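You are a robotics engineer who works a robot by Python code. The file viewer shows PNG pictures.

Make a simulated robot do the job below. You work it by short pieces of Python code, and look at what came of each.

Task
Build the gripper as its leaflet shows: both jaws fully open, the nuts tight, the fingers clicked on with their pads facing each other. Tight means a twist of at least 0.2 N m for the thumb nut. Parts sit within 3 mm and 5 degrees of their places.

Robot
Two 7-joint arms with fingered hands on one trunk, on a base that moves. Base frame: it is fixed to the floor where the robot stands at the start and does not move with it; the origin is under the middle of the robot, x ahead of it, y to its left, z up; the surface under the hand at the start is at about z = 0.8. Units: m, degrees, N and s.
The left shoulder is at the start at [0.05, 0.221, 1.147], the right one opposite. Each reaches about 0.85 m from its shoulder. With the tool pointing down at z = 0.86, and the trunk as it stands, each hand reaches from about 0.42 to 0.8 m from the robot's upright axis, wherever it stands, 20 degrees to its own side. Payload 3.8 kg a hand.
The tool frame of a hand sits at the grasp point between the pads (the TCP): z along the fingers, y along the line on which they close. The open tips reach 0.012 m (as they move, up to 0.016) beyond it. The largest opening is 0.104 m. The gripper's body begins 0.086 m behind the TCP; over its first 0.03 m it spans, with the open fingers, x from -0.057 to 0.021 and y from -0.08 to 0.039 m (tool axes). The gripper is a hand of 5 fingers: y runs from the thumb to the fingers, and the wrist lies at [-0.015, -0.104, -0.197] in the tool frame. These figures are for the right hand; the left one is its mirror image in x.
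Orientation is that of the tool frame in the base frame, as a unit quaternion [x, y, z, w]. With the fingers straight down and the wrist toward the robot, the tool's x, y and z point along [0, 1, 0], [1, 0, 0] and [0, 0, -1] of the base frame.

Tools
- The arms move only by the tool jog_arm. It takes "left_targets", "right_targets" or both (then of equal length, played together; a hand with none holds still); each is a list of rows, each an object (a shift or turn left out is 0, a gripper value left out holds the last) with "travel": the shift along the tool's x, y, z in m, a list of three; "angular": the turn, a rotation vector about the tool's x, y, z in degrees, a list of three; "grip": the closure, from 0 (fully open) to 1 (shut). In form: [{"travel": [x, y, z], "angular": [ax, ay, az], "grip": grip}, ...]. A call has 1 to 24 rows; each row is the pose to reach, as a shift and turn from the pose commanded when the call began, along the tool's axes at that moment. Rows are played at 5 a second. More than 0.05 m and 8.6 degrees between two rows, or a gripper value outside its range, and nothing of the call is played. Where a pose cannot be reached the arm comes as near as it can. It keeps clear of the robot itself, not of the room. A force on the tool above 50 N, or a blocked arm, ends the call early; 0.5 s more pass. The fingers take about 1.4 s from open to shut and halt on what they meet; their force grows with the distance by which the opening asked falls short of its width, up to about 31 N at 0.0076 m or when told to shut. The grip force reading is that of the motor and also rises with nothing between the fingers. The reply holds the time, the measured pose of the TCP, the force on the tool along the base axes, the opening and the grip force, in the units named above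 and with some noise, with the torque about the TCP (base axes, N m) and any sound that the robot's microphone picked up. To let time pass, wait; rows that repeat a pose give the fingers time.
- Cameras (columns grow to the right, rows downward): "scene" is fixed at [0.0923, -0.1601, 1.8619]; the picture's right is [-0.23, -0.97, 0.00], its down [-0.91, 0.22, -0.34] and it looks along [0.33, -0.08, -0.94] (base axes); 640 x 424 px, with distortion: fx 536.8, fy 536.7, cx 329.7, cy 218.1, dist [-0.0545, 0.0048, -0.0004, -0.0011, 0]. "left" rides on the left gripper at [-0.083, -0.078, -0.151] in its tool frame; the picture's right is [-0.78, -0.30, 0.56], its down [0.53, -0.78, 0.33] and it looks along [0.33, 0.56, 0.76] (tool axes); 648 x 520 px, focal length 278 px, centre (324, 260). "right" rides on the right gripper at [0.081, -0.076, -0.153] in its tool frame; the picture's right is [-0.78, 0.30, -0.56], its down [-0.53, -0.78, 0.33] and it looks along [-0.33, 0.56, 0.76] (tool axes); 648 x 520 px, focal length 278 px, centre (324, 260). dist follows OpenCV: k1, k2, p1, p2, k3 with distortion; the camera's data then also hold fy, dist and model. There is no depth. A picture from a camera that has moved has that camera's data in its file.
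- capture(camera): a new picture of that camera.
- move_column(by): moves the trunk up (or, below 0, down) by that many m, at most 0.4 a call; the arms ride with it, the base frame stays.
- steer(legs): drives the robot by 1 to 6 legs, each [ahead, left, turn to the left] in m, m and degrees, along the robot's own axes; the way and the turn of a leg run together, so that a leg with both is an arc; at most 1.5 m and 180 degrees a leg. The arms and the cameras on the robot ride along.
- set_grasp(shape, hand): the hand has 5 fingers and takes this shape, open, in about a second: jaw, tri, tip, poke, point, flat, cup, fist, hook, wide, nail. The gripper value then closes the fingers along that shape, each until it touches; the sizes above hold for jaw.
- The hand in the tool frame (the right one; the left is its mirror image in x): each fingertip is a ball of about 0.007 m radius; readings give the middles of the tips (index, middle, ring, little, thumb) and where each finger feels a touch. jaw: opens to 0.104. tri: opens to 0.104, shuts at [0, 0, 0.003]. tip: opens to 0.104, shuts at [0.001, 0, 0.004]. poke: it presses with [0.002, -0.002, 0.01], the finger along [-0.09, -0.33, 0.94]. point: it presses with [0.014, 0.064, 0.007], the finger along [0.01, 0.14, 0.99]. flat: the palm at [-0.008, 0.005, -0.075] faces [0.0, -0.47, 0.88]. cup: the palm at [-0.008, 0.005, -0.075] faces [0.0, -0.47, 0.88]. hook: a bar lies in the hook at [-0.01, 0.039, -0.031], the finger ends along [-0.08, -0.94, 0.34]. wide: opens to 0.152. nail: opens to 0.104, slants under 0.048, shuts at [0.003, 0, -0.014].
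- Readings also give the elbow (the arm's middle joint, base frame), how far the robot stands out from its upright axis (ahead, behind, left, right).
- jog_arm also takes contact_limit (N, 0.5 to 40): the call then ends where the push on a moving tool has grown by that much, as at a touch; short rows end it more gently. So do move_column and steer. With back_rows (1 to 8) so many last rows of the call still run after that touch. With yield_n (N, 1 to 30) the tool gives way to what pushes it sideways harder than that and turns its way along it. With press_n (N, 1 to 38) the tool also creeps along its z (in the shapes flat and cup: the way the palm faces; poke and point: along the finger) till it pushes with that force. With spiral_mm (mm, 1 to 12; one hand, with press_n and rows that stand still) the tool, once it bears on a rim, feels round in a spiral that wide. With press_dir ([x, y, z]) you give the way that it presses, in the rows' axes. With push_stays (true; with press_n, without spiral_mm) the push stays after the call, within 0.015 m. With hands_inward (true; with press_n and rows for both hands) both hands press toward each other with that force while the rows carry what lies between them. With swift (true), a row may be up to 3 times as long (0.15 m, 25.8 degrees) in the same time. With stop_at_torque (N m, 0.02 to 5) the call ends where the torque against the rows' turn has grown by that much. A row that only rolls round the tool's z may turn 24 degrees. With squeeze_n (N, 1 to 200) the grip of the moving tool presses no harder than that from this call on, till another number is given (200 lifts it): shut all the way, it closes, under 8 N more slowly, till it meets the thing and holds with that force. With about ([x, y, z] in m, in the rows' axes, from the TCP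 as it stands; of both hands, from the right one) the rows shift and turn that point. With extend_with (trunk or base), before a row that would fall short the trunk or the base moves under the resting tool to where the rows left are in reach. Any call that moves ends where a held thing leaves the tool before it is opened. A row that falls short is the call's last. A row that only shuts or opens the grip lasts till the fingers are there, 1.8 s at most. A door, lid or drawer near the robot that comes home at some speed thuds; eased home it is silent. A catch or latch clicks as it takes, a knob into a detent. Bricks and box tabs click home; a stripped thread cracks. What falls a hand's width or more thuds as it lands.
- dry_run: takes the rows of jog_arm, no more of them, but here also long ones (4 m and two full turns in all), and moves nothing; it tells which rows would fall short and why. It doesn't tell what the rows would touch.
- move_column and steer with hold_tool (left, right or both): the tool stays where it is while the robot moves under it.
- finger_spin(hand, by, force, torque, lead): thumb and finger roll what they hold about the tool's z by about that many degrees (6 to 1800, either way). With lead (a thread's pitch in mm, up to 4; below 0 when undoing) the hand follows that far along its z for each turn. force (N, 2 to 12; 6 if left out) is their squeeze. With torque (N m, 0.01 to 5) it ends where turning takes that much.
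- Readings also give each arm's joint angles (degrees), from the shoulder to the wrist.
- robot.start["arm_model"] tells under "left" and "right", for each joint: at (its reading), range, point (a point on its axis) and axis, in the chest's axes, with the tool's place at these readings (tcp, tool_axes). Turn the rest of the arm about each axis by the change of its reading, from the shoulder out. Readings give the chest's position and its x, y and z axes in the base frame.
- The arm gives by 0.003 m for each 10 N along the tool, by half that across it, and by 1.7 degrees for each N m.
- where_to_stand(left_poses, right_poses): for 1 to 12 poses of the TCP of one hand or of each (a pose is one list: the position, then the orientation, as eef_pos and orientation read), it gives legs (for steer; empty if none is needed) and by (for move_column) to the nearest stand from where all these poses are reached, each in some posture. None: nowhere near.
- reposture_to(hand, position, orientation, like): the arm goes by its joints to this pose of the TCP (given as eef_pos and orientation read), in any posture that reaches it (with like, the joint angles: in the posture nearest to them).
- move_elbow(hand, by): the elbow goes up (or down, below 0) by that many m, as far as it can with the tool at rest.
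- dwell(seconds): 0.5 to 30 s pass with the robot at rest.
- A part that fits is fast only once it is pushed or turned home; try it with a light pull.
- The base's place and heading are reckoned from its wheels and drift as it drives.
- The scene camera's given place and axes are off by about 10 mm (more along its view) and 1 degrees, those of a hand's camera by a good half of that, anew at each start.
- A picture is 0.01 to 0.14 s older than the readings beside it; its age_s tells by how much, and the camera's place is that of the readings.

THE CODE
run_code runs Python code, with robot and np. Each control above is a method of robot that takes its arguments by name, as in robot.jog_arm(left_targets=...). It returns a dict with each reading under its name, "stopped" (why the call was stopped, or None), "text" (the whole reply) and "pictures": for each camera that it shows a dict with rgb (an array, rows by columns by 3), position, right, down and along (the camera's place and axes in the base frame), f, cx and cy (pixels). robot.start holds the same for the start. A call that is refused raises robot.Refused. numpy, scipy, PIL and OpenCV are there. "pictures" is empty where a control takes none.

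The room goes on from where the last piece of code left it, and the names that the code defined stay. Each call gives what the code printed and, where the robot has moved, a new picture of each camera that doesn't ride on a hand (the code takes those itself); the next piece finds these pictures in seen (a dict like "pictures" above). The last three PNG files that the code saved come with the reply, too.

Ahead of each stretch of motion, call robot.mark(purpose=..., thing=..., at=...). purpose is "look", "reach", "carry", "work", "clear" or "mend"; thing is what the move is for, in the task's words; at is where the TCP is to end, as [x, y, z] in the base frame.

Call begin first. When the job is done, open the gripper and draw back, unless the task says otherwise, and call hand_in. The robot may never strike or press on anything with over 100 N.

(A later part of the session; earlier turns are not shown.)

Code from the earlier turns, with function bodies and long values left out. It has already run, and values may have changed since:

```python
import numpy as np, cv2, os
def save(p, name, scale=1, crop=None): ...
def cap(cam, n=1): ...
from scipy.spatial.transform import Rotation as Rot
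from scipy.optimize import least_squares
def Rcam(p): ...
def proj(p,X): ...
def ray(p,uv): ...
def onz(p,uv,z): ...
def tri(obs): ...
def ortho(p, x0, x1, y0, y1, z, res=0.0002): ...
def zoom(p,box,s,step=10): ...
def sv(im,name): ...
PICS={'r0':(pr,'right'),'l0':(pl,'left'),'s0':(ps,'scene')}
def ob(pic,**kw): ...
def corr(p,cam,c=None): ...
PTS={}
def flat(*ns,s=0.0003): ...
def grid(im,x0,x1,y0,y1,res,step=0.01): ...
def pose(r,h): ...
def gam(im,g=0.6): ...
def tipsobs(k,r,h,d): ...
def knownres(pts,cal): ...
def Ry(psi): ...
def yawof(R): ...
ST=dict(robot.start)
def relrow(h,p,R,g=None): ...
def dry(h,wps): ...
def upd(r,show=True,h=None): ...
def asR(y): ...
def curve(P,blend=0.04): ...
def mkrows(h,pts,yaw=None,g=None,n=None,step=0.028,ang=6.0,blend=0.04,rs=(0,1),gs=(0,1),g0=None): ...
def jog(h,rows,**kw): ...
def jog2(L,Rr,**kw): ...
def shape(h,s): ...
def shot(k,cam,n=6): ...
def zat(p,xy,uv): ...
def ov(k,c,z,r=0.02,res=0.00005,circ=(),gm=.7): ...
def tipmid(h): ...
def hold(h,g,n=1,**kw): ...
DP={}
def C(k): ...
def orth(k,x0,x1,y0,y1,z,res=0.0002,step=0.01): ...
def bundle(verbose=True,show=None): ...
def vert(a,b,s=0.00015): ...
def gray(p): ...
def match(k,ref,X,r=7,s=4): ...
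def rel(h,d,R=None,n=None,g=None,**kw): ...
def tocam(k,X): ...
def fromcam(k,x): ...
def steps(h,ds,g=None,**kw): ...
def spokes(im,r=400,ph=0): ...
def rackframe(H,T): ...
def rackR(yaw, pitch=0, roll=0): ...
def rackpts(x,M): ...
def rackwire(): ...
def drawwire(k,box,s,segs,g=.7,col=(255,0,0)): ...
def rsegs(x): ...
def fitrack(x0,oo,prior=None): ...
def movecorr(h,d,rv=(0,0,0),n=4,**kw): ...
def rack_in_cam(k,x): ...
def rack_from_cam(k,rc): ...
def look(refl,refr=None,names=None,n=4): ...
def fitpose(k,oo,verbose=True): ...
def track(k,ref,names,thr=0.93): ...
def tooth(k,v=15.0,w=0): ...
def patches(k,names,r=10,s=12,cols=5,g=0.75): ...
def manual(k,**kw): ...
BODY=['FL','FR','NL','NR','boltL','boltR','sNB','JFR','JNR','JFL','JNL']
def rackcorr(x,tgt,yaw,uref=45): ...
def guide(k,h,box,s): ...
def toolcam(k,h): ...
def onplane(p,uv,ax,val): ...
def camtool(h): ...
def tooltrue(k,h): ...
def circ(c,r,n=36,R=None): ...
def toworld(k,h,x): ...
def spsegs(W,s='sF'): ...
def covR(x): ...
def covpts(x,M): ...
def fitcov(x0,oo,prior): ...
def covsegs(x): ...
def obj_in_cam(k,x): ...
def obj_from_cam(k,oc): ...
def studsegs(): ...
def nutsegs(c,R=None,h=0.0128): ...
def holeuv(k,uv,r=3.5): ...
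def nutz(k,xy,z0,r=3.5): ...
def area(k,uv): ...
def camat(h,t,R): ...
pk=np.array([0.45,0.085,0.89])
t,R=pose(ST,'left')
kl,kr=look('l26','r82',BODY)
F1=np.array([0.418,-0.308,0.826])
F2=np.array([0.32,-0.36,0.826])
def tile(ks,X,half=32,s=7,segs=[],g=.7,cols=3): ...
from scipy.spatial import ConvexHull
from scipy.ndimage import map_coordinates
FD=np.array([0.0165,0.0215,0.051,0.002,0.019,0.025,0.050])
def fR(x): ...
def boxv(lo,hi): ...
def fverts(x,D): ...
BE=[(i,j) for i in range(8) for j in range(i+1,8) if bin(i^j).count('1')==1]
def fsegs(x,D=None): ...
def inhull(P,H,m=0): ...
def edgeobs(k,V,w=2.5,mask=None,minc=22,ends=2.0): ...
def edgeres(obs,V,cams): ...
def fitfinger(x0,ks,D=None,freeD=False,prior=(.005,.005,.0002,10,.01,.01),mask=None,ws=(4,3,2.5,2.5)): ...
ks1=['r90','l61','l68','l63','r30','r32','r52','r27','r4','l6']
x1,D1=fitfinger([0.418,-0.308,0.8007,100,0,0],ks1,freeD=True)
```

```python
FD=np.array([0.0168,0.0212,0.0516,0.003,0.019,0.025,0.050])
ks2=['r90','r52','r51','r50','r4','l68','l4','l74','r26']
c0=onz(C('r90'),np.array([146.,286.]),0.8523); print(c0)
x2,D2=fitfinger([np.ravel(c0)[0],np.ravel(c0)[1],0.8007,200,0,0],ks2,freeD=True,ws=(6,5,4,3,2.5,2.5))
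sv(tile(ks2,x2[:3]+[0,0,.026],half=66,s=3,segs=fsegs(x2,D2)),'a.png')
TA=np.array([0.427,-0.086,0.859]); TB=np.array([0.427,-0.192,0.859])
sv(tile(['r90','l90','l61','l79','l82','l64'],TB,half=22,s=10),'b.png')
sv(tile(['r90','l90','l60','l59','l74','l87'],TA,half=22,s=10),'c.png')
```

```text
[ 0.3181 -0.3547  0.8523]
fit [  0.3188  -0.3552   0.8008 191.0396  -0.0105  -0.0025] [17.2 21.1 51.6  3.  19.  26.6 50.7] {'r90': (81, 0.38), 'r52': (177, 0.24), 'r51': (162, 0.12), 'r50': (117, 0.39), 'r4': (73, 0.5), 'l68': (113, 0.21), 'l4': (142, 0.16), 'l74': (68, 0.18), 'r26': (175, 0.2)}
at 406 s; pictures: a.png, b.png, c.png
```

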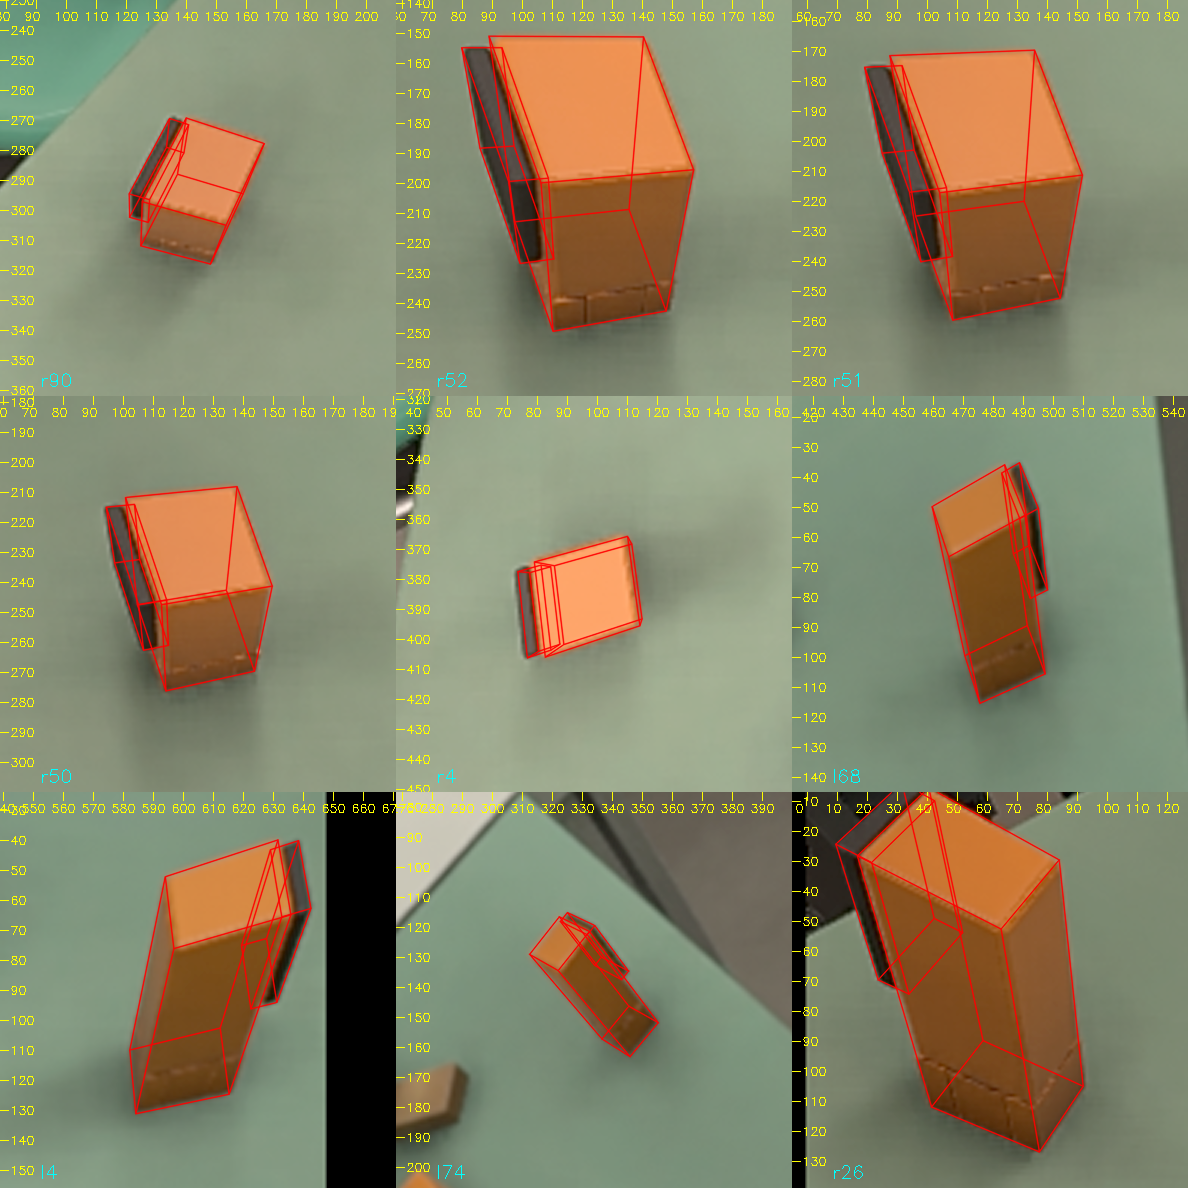

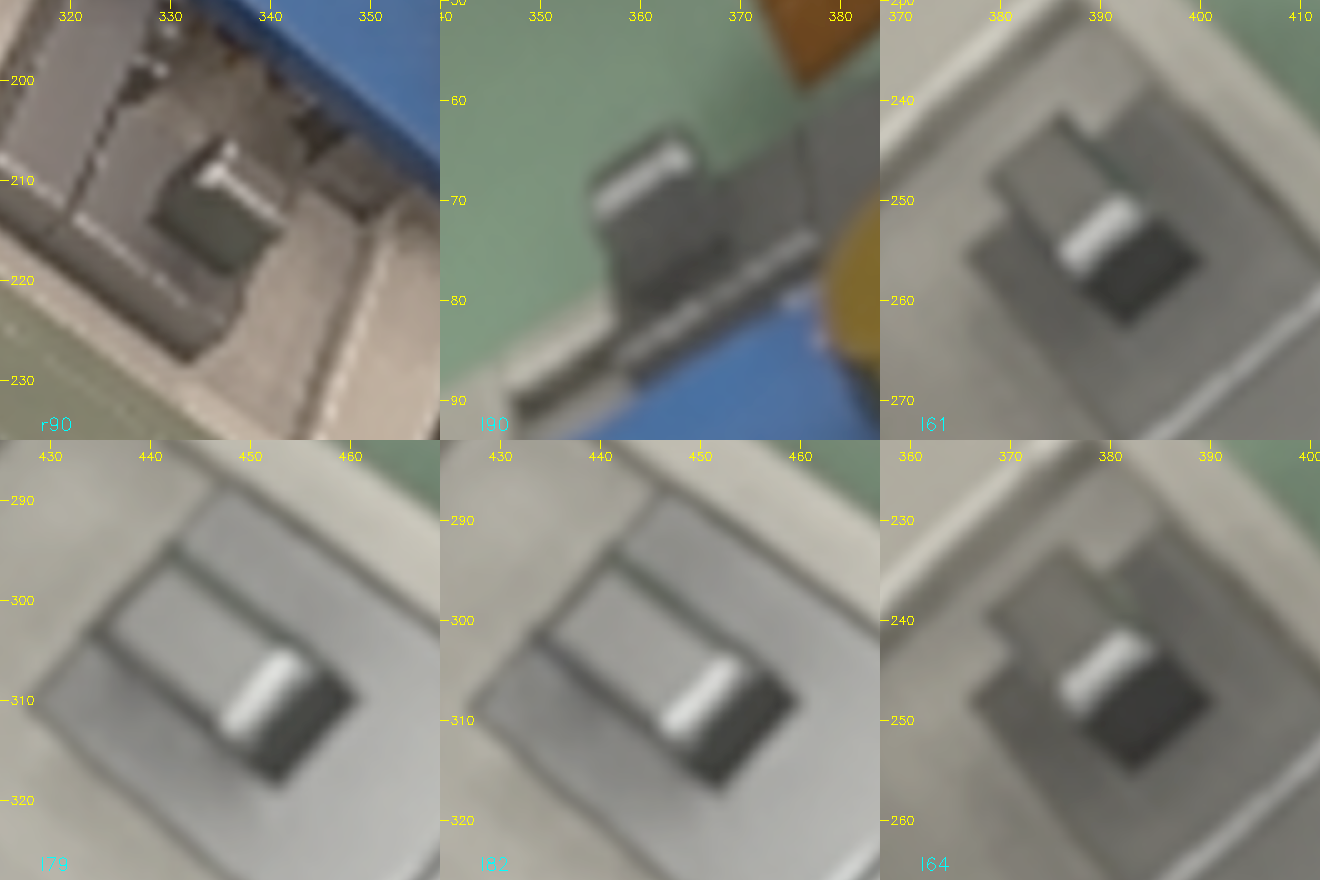

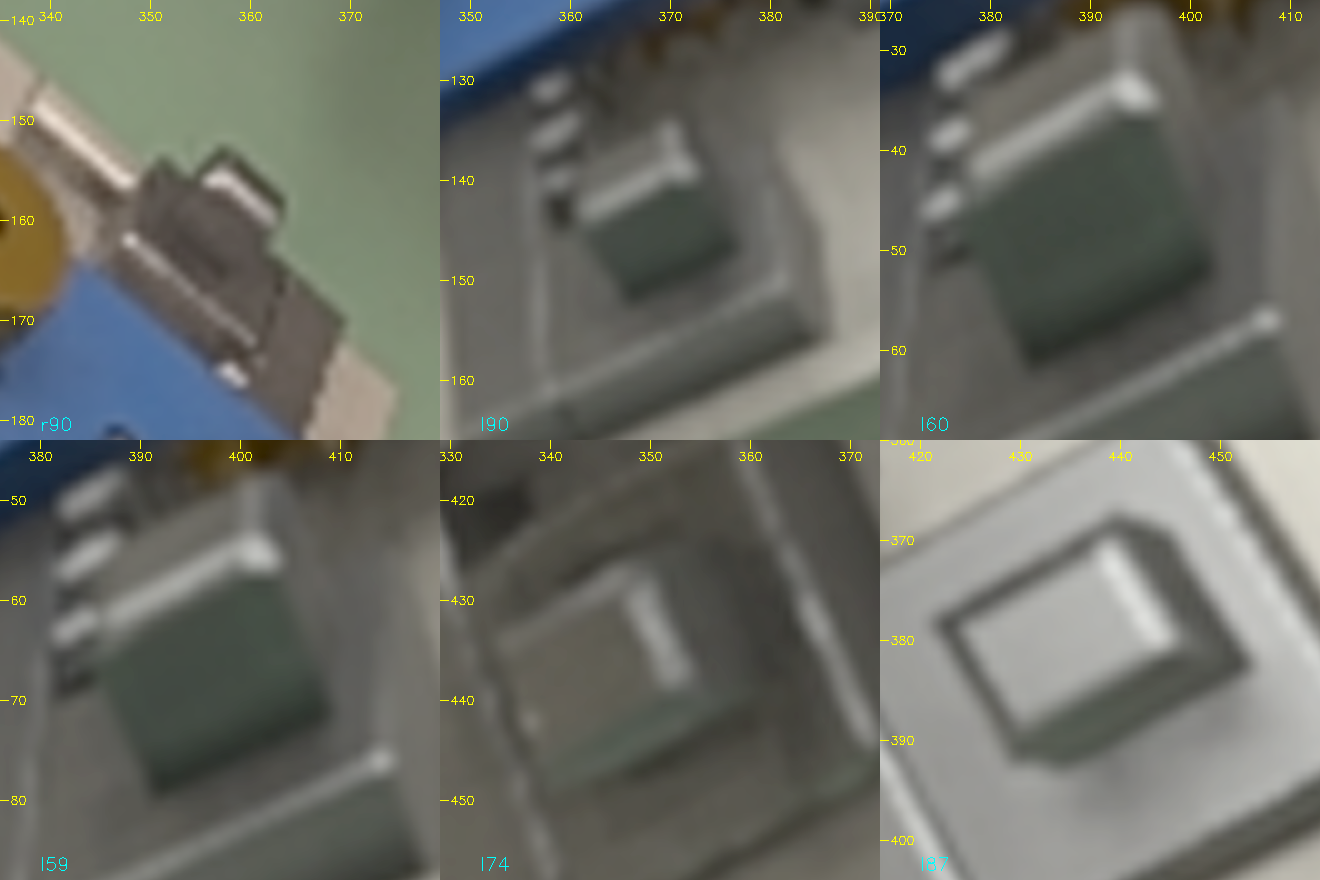

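```python
FD=np.array([0.0171,0.0211,0.0516,0.003,0.019,0.0266,0.0507])
def zz(k,uv,z=0.854): return np.ravel(onz(C(k),np.array(uv,float),z))[:2].round(4)
for k,uvs in [('l61',[(392.6,262.6),(400.2,255.8)]),('l79',[(452.6,318.9),(460.8,309.9)]),('l82',[(451.6,317.2),(460,308.2)]),('l64',[(382.3,255.3),(390.2,248.2)]),('r90',[(327.8,213.6),(336.4,219.7)]),
  ('l60',[(384,62.3),(402.6,52.2)]),('l59',[(391.5,79.9),(409.3,71.8)]),('l90',[(366,152.3),(377,146.8)]),('l87',[(434.3,393),(453.2,382.3),(445.2,369.6)])]:
    print(k,[zz(k,u) for u in uvs])
def tsegs(c,L=0.012,W=0.008,h=0.010):
    V=boxv((c[0]-L/2,c[1]-W/2,0.854),(c[0]+L/2,c[1]+W/2,0.854+h)); return [(V[i],V[j]) for i,j in BE]
TB=np.array([0.4268,-0.1919,0.859]); TA=np.array([0.4266,-0.0860,0.859])
sv(tile(['r90','l90','l61','l79','l82','l64'],TB,half=22,s=10,segs=tsegs(TB)),'b.png')
sv(tile(['r90','l90','l60','l59','l74','l87'],TA,half=22,s=10,segs=tsegs(TA)),'c.png')
```

```text
l61 [array([ 0.4213, -0.1881]), array([ 0.4214, -0.1955])]
l79 [array([ 0.4208, -0.1881]), array([ 0.4208, -0.1955])]
l82 [array([ 0.4208, -0.1882]), array([ 0.4208, -0.1956])]
l64 [array([ 0.4213, -0.188 ]), array([ 0.4213, -0.1953])]
r90 [array([ 0.4207, -0.1936]), array([ 0.4333, -0.193 ])]
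l60 [array([ 0.4334, -0.0838]), array([ 0.4218, -0.0843])]
l59 [array([ 0.4333, -0.0839]), array([ 0.4217, -0.0837])]
l90 [array([ 0.4332, -0.084 ]), array([ 0.4218, -0.0844])]
l87 [array([ 0.4333, -0.083 ]), array([ 0.4214, -0.0831]), array([ 0.4213, -0.0903])]
at 406 s; pictures: b.png, c.png
```

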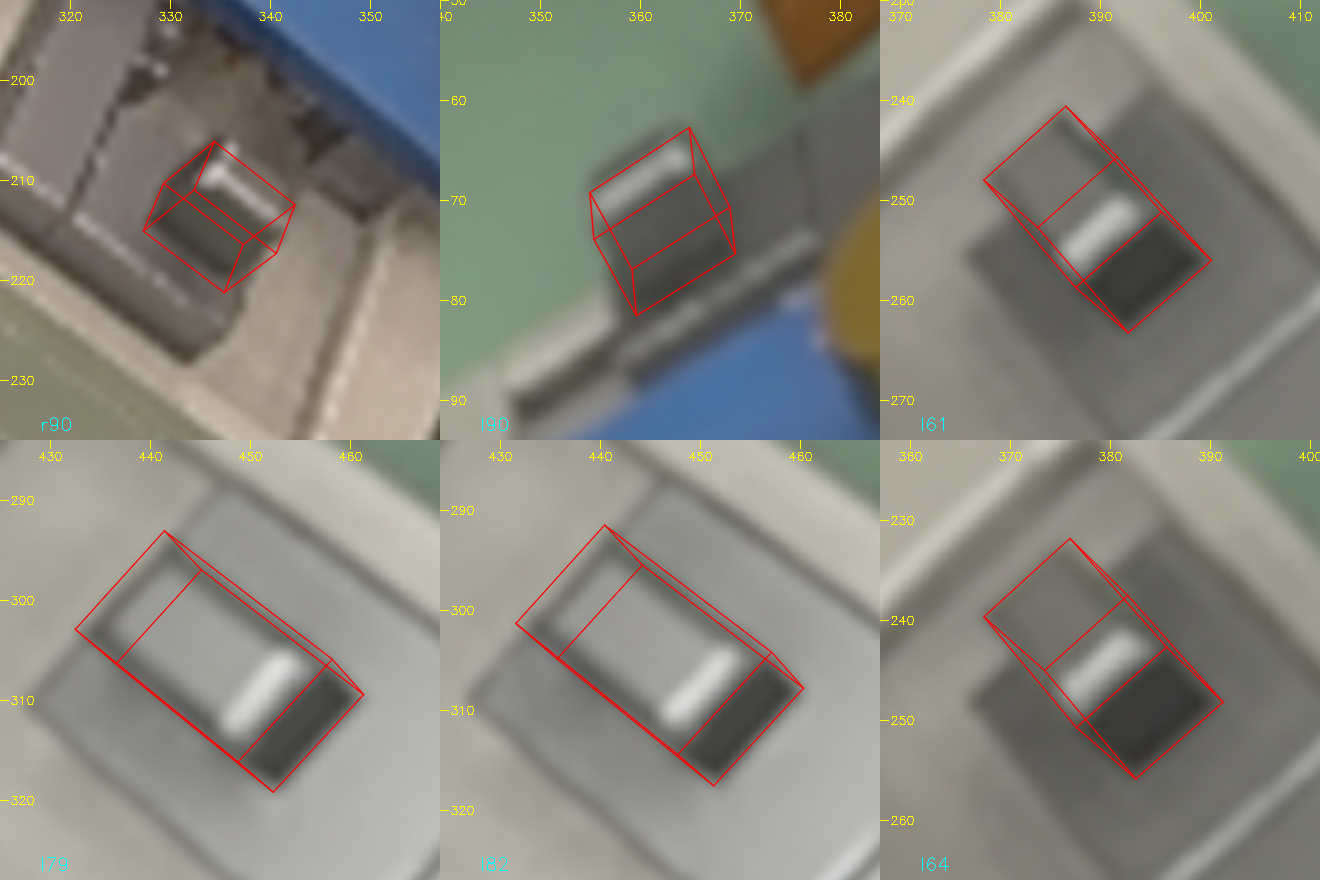

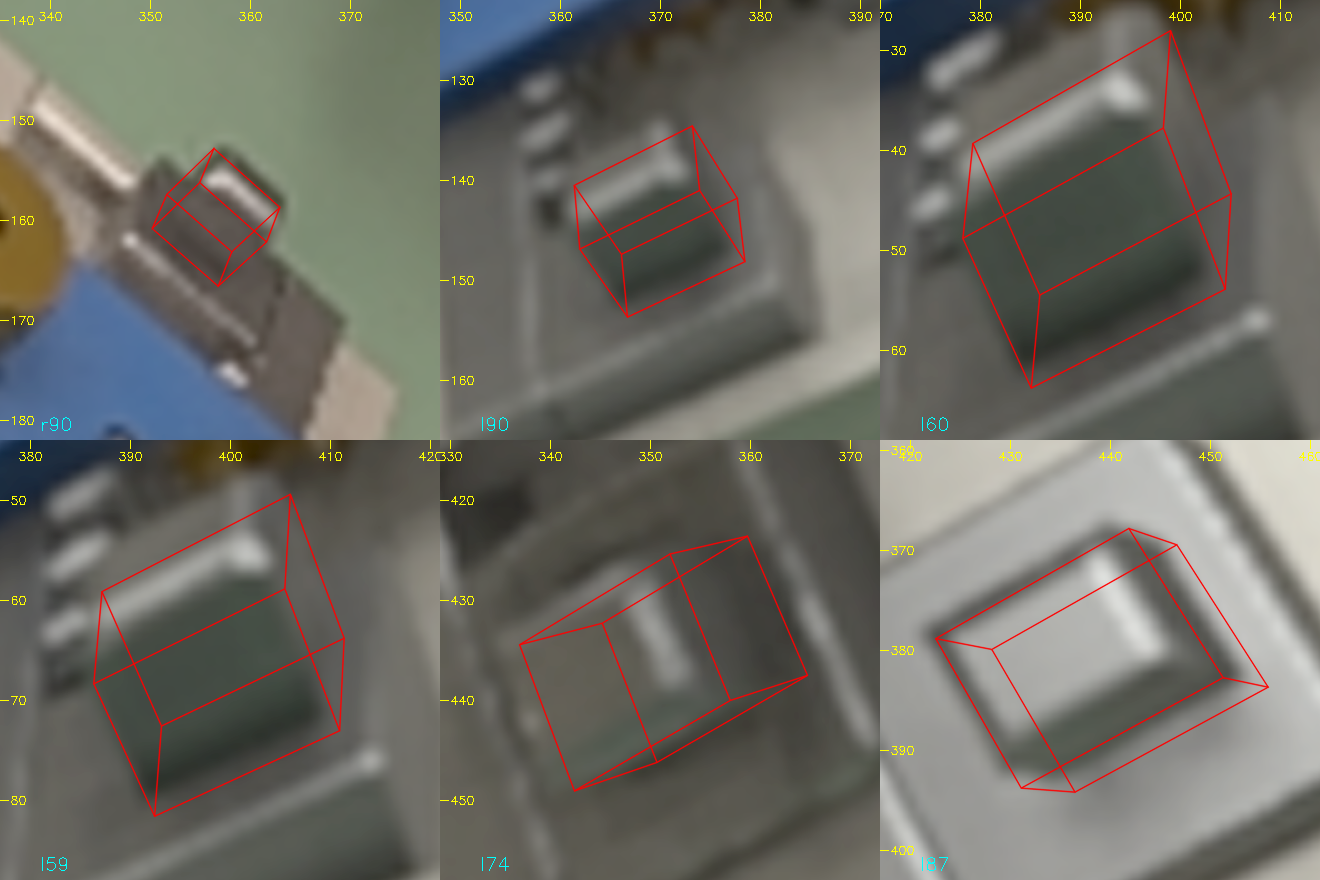

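```python
TB=np.array([0.4267,-0.1917,0.855]); TA=np.array([0.4270,-0.0863,0.855])
x1=fitfinger(x1,ks1)
n1=fR(x1).apply([1,0,0]); g1=x1[:3]+0.0015*n1+Ry(x1[3]).apply([0,0.0008,0]); g1[2]=0.8458; print(g1)
n2=fR(x2).apply([1,0,0]); g2=x2[:3]+0.0015*n2; g2[2]=0.8458
dry('right',[(g1,x1[3]),(TB+[0,0,0.07],90),(TB+[0,0,0.045],90),(g2+[0,0,0.08],11),(g2,11),(g2+[0,0,0.1],11),(TA+[0,0,0.09],90),(TA+[0,0,0.045],90)])
robot.mark(purpose='reach',thing='first finger',at=g1.tolist())
jog('right',mkrows('right',[g1+[0,0,0.04],g1],x1[3],n=9,g=0.62,rs=(0,0.6),gs=(0.3,1)))
kl,kr=look('l90','r90',BODY)
t,R=tooltrue(kr,'right'); print(t)
xx=fitfinger(x1,[kr],prior=(.003,.003,.0005,3,.01,.01)); print(R.inv().apply(xx[:3]+0.0015*n1+[0,0,0.0416]-t))
print(np.array(ST['right_fingertips'])[[0,4]])
u=proj(C(kr),x1[:3]+[0,0,.03])[0]; bx=np.array((u[0]-70,u[1]-70,u[0]+70,u[1]+70)).round().astype(int)
sv(drawwire(kr,bx,6,fsegs(x1)),'a.png'); save(PICS[kr][0],'b.png',1.5)
```

```text
fit [  0.4176  -0.3077   0.8006 100.8621   0.0026   0.0088]  {'r90': (63, 0.31), 'l61': (118, 0.21), 'l68': (71, 0.16), 'l63': (127, 0.24), 'r30': (72, 0.33), 'r32': (152, 0.69), 'r52': (119, 0.27), 'r27': (93, 0.15), 'r4': (55, 0.35), 'l6': (98, 0.09)}
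[ 0.4172 -0.3054  0.8458]
right t 407.7 [ 0.4162 -0.3064  0.846 ] yaw 100.67 tilt [-0.33 -0.15] F [0.0, -0.7, 0.0] T [-0.01, -0.03, -0.02] w 0.0391 gf 0.0
  stopped: None {"right joints allow a turn about the tool's z of": [170.0, -110.0]}
l91 dp [-0.6 -1.1 -0.1] [ 0.04 -0.03 -0.03] n 11 maxres 0.62
r91 no match
[ 0.4157 -0.3069  0.8454]
fit [  0.4176  -0.3077   0.8004 101.005    0.0021   0.0097]  {'r91': (103, 0.13)}
[-0.0017  0.0004  0.0034]
[[-0.0005  0.0268  0.0034]
 [ 0.0001 -0.0273  0.0037]]
at 408 s; pictures: scene, a.png, b.png
```

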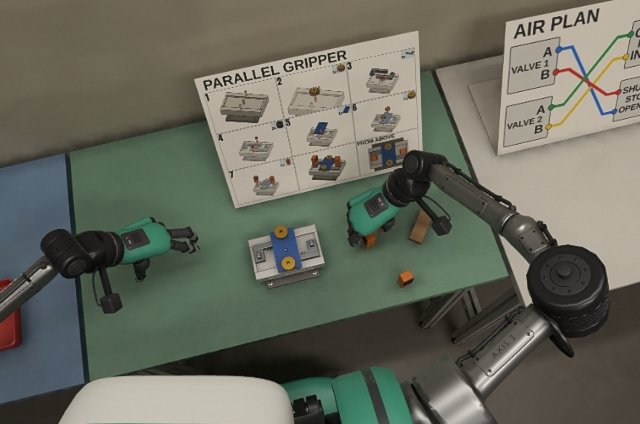

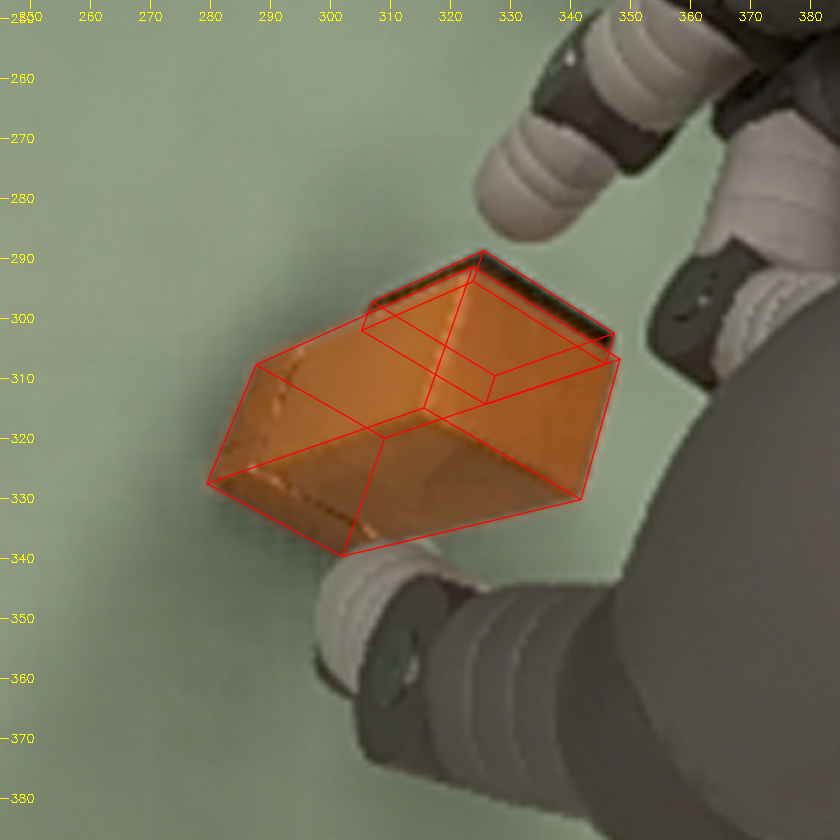

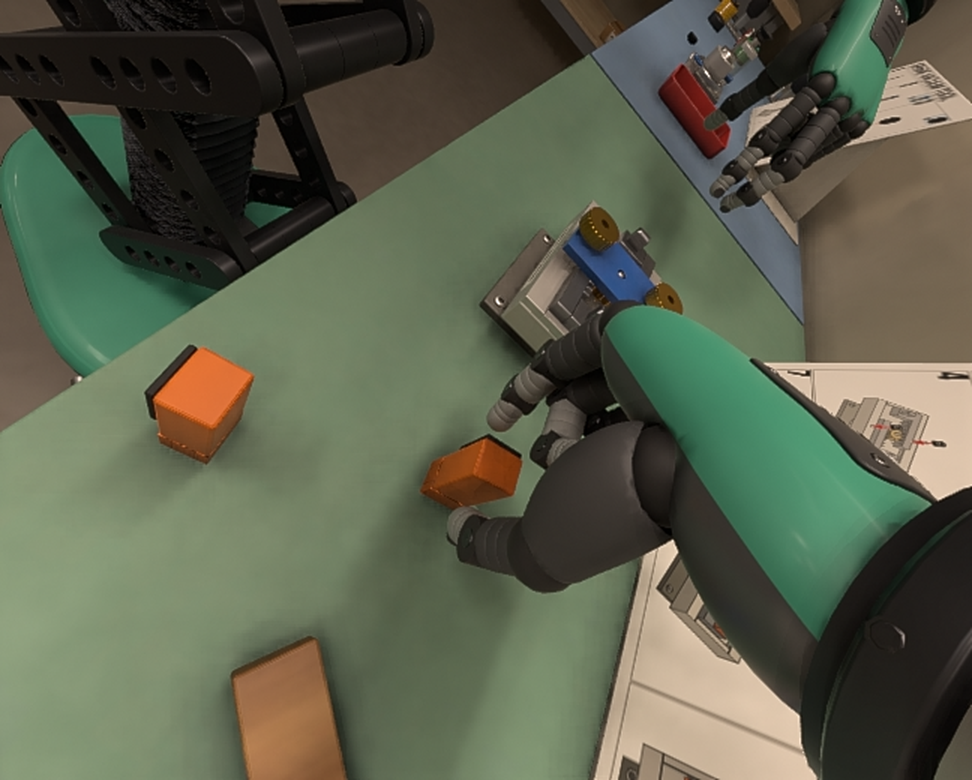

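```python
q=camtool('right')
a=onplane(q,np.array([333.2,278.0]),2,0.0037); b=onplane(q,np.array([310.5,349.5]),2,0.0033); print(a,b)
mx=np.clip((a[0]+b[0])/2,-0.001,0.001)
d=np.array([-0.0017-mx,0.0010,0]); print(d)
jog('right',[{'travel':d.tolist(),'grip':0.68},{'travel':d.tolist(),'grip':0.73}])
hold('right',1.0,squeeze_n=14)
print(ST['right_touch'],np.array(ST['right_fingertips'])[[0,4]])
kl,kr=look('l90',None,BODY); shot(kr,'right',4)
t,R=tooltrue(kr,'right'); print(t)
u=proj(C(kr),x1[:3]+[0,0,.03])[0]; bx=np.array((u[0]-60,u[1]-60,u[0]+60,u[1]+60)).round().astype(int)
sv(drawwire(kr,bx,7,fsegs(x1)),'a.png'); print(kr)
```

```text
[-0.      0.0272  0.0037] [-0.0006 -0.0268  0.0033]
[-0.0014  0.001   0.    ]
right t 409.0 [ 0.416  -0.305   0.8457] yaw 100.67 tilt [-0.33 -0.15] F [0.4, -0.1, -0.2] T [-0.02, -0.01, -0.04] w 0.0243 gf 0.0
  stopped: None {"right joints allow a turn about the tool's z of": [170.0, -110.0]}
right t 410.3 [ 0.4161 -0.3049  0.8458] yaw 100.67 tilt [-0.33 -0.15] F [0.6, 0.2, -0.2] T [0.01, -0.04, 0.02] w 0.0129 gf 14.3
  stopped: None {'left_mean force': [-0.17, 0.27, 0.14], 'right_mean force': [-0.02, 0.11, 0.34], 'right_touch': [[0.0023, 0.0094, 0.0053], None, None, None, [-0.0002, -0.0111, 0.0026]], "right joints allow a turn about the tool's z of": [170.0, -110.0]}
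[[0.0023, 0.0094, 0.0053], None, None, None, [-0.0002, -0.0111, 0.0026]] [[ 0.0039  0.0137  0.0042]
 [-0.0018 -0.0158  0.0033]]
l92 dp [-0.6 -1.1  0. ] [ 0.05 -0.03 -0.06] n 11 maxres 0.48
[ 0.4172 -0.3044  0.8458]
r92
at 410 s; pictures: scene, a.png
```

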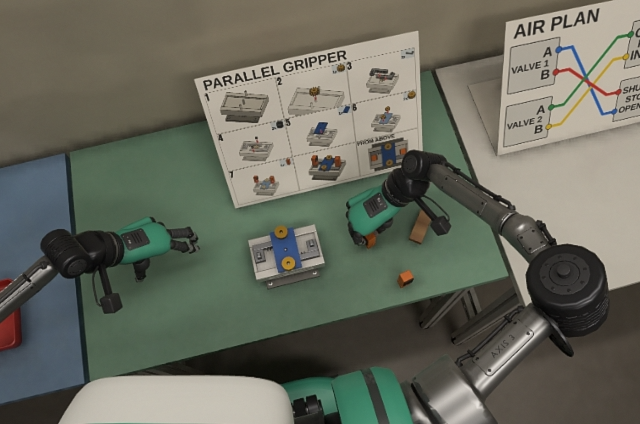

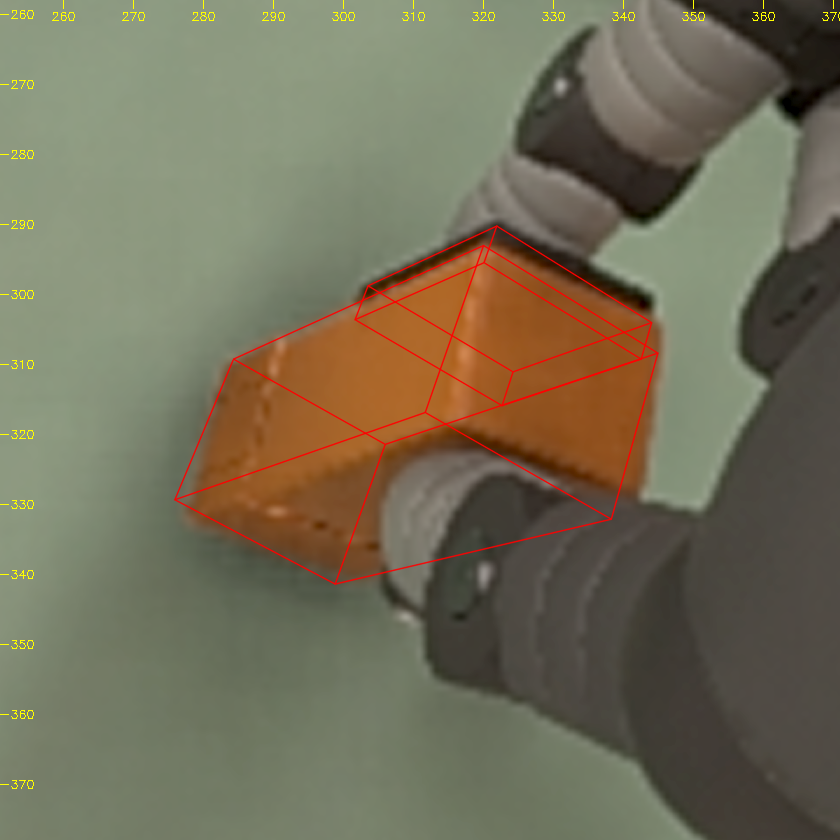

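```python
def notgrip(k,qq):
    if PICS[k][1]=='right':
        if 302<qq[0]<345 and qq[1]>326: return False   # thumb
        if 312<qq[0]<340 and qq[1]<299 and False: return False
    return True
def edgeobs_in(k,V,pairs,w=2.0):  # inner edges by brightness step
    p=C(k); U=proj(p,V); im=p['rgb'].astype(float); obs=[]
    for i,j in pairs:
        L=np.linalg.norm(U[i]-U[j]); d=(U[j]-U[i])/L; n=np.array([-d[1],d[0]])
        for s in np.arange(2,L-2,1.5):
            obs.append((k,i,j,U[i]+d*s,n))
    return obs
xg=x1.copy(); xg[3]=x1[3]+10
xg=fitfinger(xg,[kr],prior=(.003,.003,.0005,10,1.5,1.5),mask=notgrip,ws=(4,3,2.5,2,2))
sv(drawwire(kr,bx,7,fsegs(xg)),'a.png')
def inhand(k,x): t,R=tooltrue(k,'right'); return R.inv().apply(x[:3]-t),R.inv()*fR(x)
def fromhand(t,R,ih):
    Rw=R*ih[1]; z=Rw.apply([0,0,1]); rv=np.cross([0,0,1],z); Rt=Rot.from_rotvec(rv); y=(Rt.inv()*Rw).as_euler('zyx',degrees=True)[0]
    return np.r_[t+R.apply(ih[0]),y,np.degrees(rv[:2])]
IH=inhand(kr,xg); print(IH[0])
```

```text
fit [  0.418   -0.3079   0.801  108.5882  -2.4528   0.5242]  {'r92': (79, 0.1)}
[-0.0004 -0.0037  0.0448]
at 410 s; pictures: a.png
```

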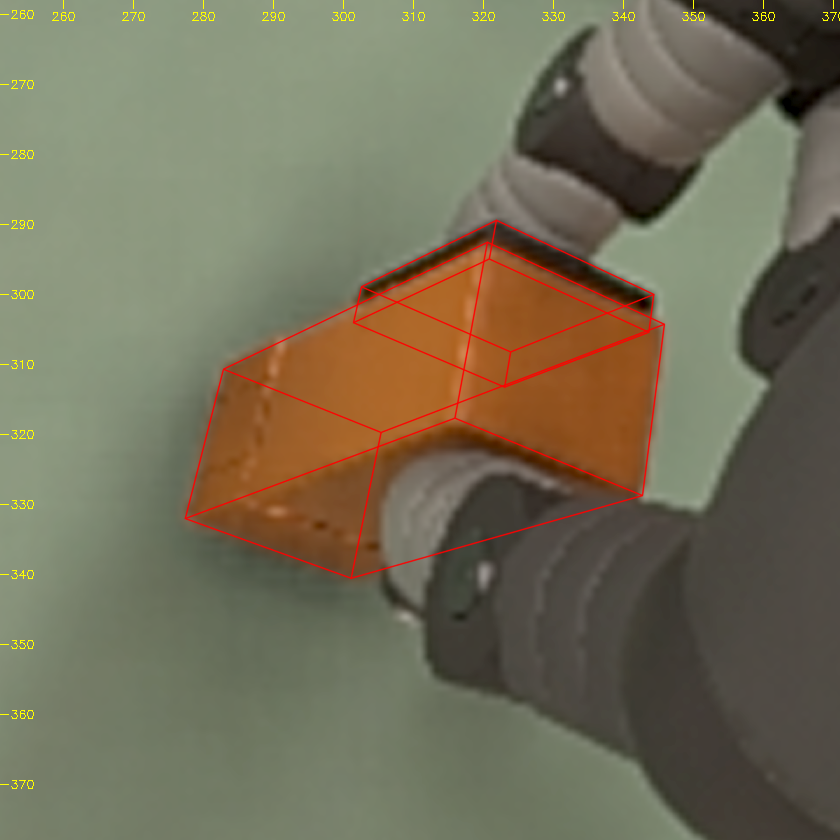

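```python
def handfor(xd,ih): R=fR(xd)*ih[1].inv(); return xd[:3]-R.apply(ih[0]),R
xd=np.r_[TB[:2],0.876,90.2,0,0]
tg,Rt=handfor(xd,IH); print(tg,yawof(Rt),np.degrees(Rt.apply([0,0,1])[:2]))
robot.mark(purpose='carry',thing='first finger',at=(tg-[0,0,0.02]).tolist())
t,R=pose(ST,'right')
jog('right',mkrows('right',[t+[0,0,0.07],tg+[0,-0.03,0.006],tg],Rt,n=15,rs=(0.2,0.9)))
print(ST['right_touch'],np.array(ST['right_fingertips'])[[0,4]])
kl,kr=look('l90','r90',BODY)
t,R=tooltrue(kr,'right'); xx=fromhand(t,R,IH); print(xx)
sv(tile([kr,kl],xx[:3]+[0,0,.015],half=55,s=6,segs=fsegs(xx),cols=2),'a.png'); sv(patches(kr,BODY),'b.png'); save(PICS[kr][0],'c.png',1.5)
```

```text
[ 0.4261 -0.1898  0.9209] 82.31197772520841 [0.899  2.3105]
right t 413.9 [ 0.428  -0.1904  0.921 ] yaw 82.56 tilt [0.98 2.69] F [-0.2, 0.5, -0.3] T [-0.02, -0.01, 0.0] w 0.013 gf 14.0
  stopped: None {'right_touch': [[0.0035, 0.0086, 0.0051], None, None, None, [0.0028, -0.0109, 0.0028]], "right joints allow a turn about the tool's z of": [40.0, -150.0]}
[[0.0035, 0.0086, 0.0051], None, None, None, [0.0028, -0.0109, 0.0028]] [[ 0.0039  0.0137  0.0042]
 [ 0.0023 -0.0177  0.0036]]
l93 dp [-0.6 -1.2  0. ] [ 0.   -0.02 -0.05] n 10 maxres 0.20
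r93 dp [ 0.  -0.  -0.5] [-0.    0.02  0.05] n 4 maxres 0.20
[ 0.427  -0.1924  0.8771 90.5609  0.2449 -0.1582]
at 414 s; pictures: scene, a.png, b.png, c.png
```

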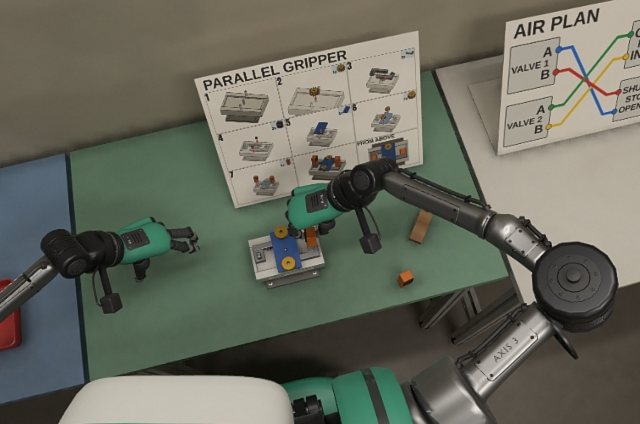

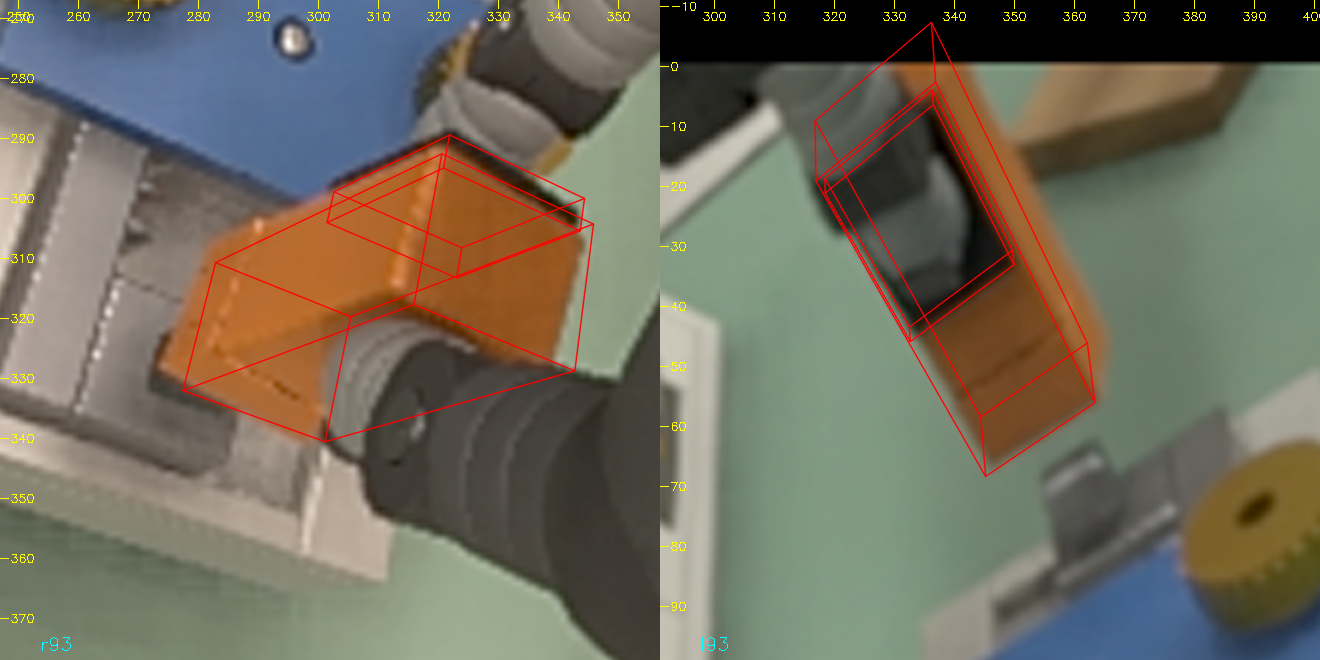

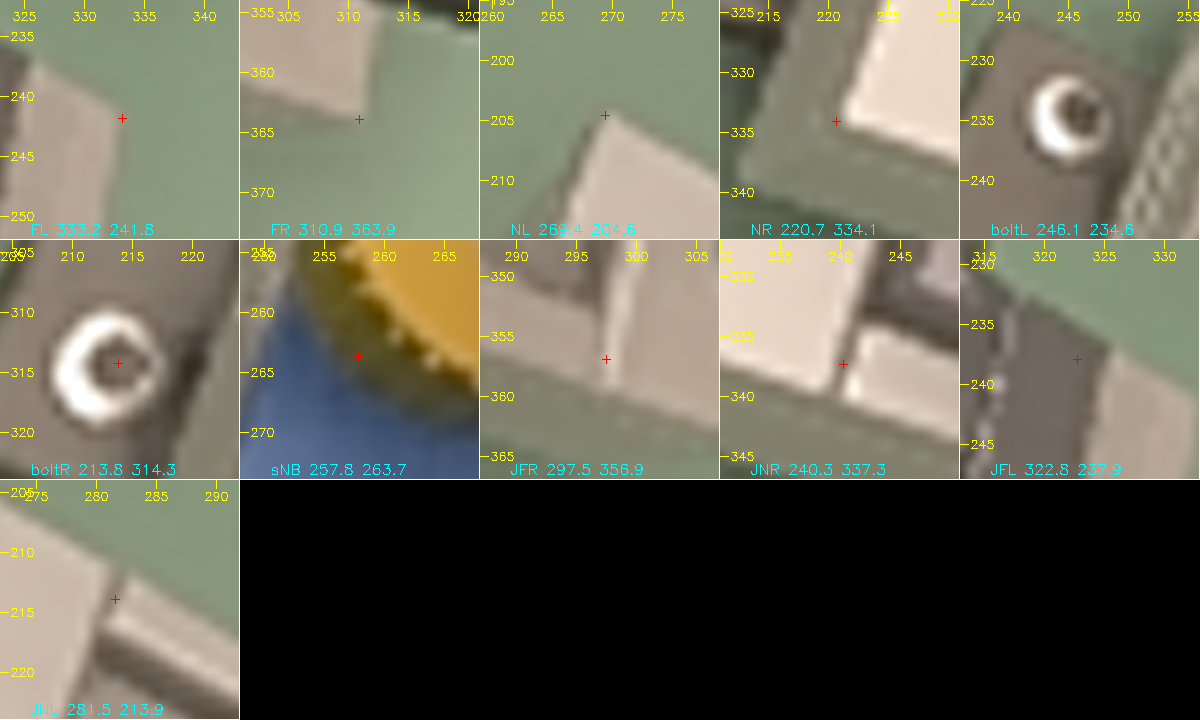

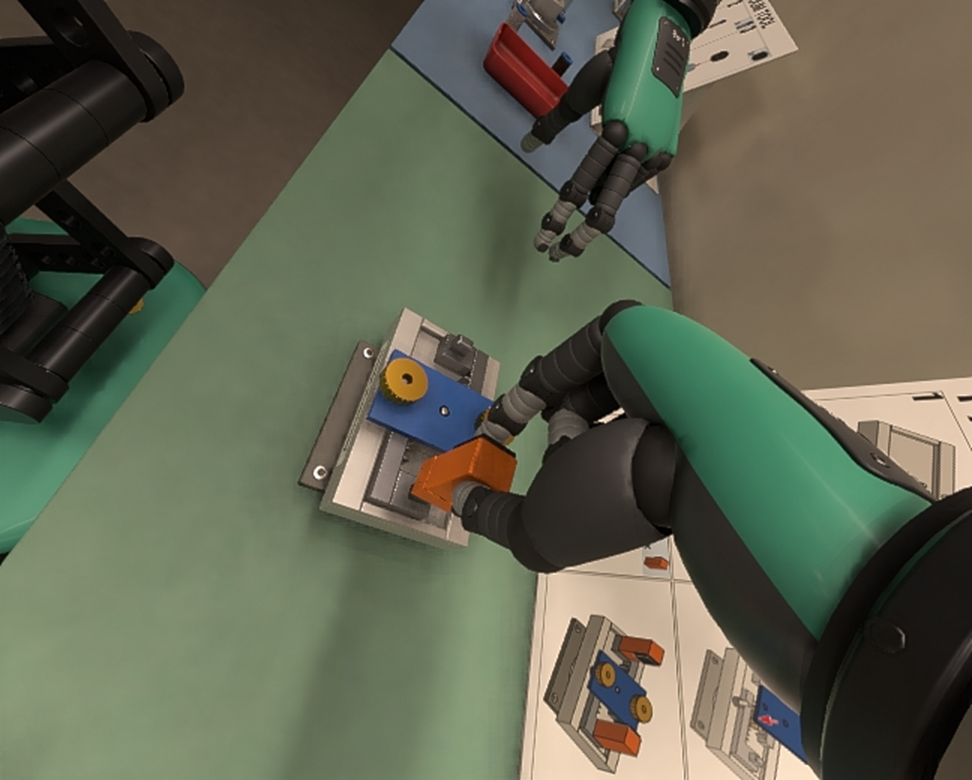

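```python
def notgrip(k,qq):
    if PICS[k][1]=='right':
        if 298<qq[0]<345 and qq[1]>326: return False   # thumb
    else:
        if qq[0]<332 and qq[1]<45: return False
    return True
x0=xx.copy(); x0[3]-=8; x0[0]-=0.002
xf=fitfinger(x0,[kr,kl],prior=(.003,.003,.001,10,3,3),mask=notgrip,ws=(4,3,2.5,2,2))
sv(tile([kr,kl],xf[:3]+[0,0,.015],half=50,s=7,segs=fsegs(xf)+tsegs(TB),cols=2),'a.png')
IH=inhand(kr,xf); print(IH[0])
```

```text
fit [ 0.4243 -0.1921  0.877  82.9841  1.0393  1.1674]  {'r93': (78, 0.19), 'l93': (60, 0.18)}
[ 0.0023 -0.0038  0.0448]
at 414 s; pictures: a.png
```

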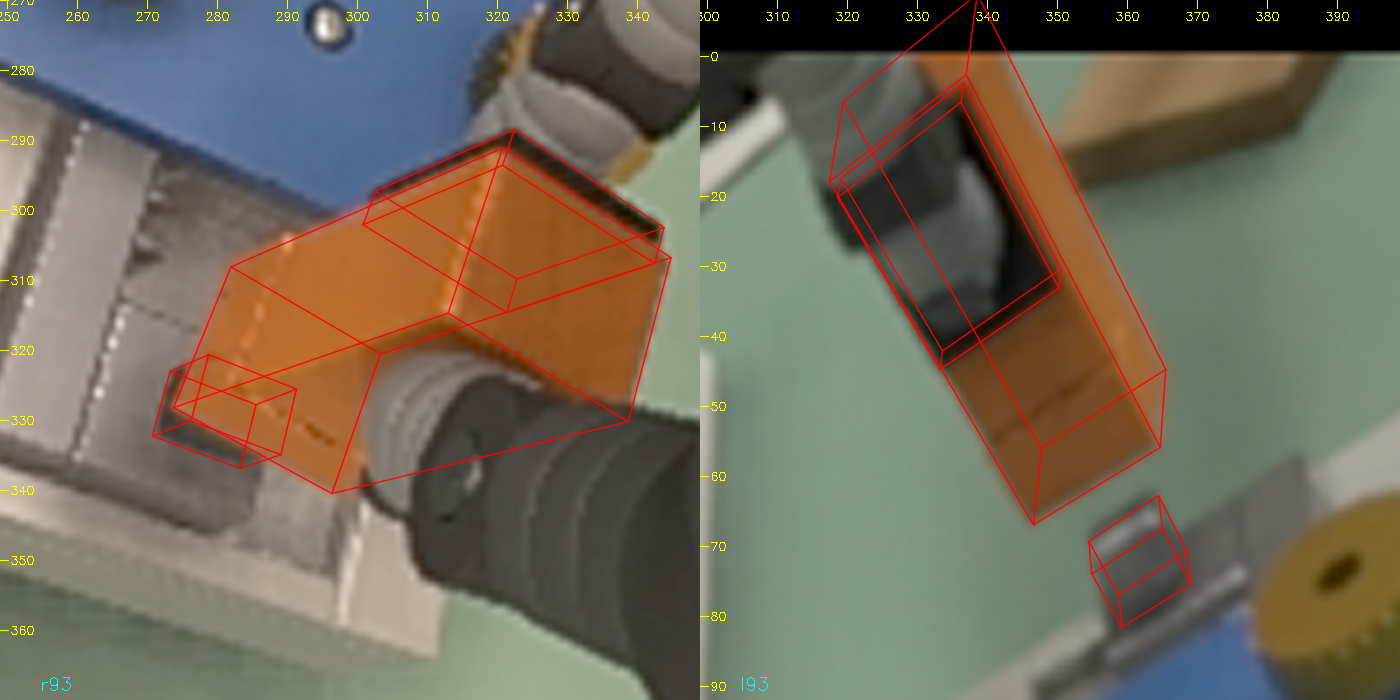

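```python
def goto_part(xf,xd,k,n=4,**kw):
    t,R=tooltrue(k,'right'); dR=fR(xd)*fR(xf).inv(); d=xd[:3]+dR.apply(t-xf[:3])-t; print('d',d.round(4),np.degrees(dR.as_rotvec()).round(2))
    tm,Rc=pose(ST,'right'); rows=mkrows('right',[tm+d],dR*Rc,n=n); return jog('right',rows,**kw)
def measure(refl,refr,ws=(3,2.5,2,2),tn=None):
    global IH
    kl,kr=look(refl,refr,BODY); t,R=tooltrue(kr,'right'); x0=fromhand(t,R,IH)
    xf=fitfinger(x0,[kr,kl],prior=(.002,.002,.001,6,2,2),mask=notgrip,ws=ws); IH=inhand(kr,xf); print('in hand',IH[0].round(4))
    sv(tile([kr,kl],xf[:3]+[0,0,.015],half=50,s=7,segs=fsegs(xf)+(tsegs(tn) if tn is not None else []),cols=2),'a.png')
    return kl,kr,xf
goto_part(xf,np.r_[TB[:2],0.868,90.2,0,0],kr)
print(np.array(ST['right_fingertips'])[[0,4]])
kl,kr,xf=measure('l93','r93',tn=TB)
```

```text
d [ 0.0012  0.0014 -0.009 ] [-0.96 -1.23  7.22]
right t 415.2 [ 0.4292 -0.1879  0.9125] yaw 89.92 tilt [1.95 1.83] F [-0.9, -0.5, -0.2] T [0.04, 0.01, 0.01] w 0.013 gf 13.9
  stopped: None {'right_touch': [[0.0033, 0.0089, 0.0049], None, None, None, [0.0031, -0.0109, 0.0033]], "right joints allow a turn about the tool's z of": [50.0, -140.0]}
[[ 0.0039  0.0137  0.0042]
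 [ 0.0023 -0.0177  0.0036]]
l94 dp [-0.5 -1.2 -0. ] [ 0.03 -0.04 -0.05] n 11 maxres 0.54
r94 dp [ 0.6 -0.4 -0.8] [0.05 0.02 0.01] n 9 maxres 0.27
fit [ 0.427  -0.1919  0.8669 89.8647  0.0268  0.1975]  {'r94': (78, 0.19), 'l94': (70, 0.11)}
in hand [ 0.0024 -0.0038  0.0448]
at 415 s; pictures: scene, a.png
```

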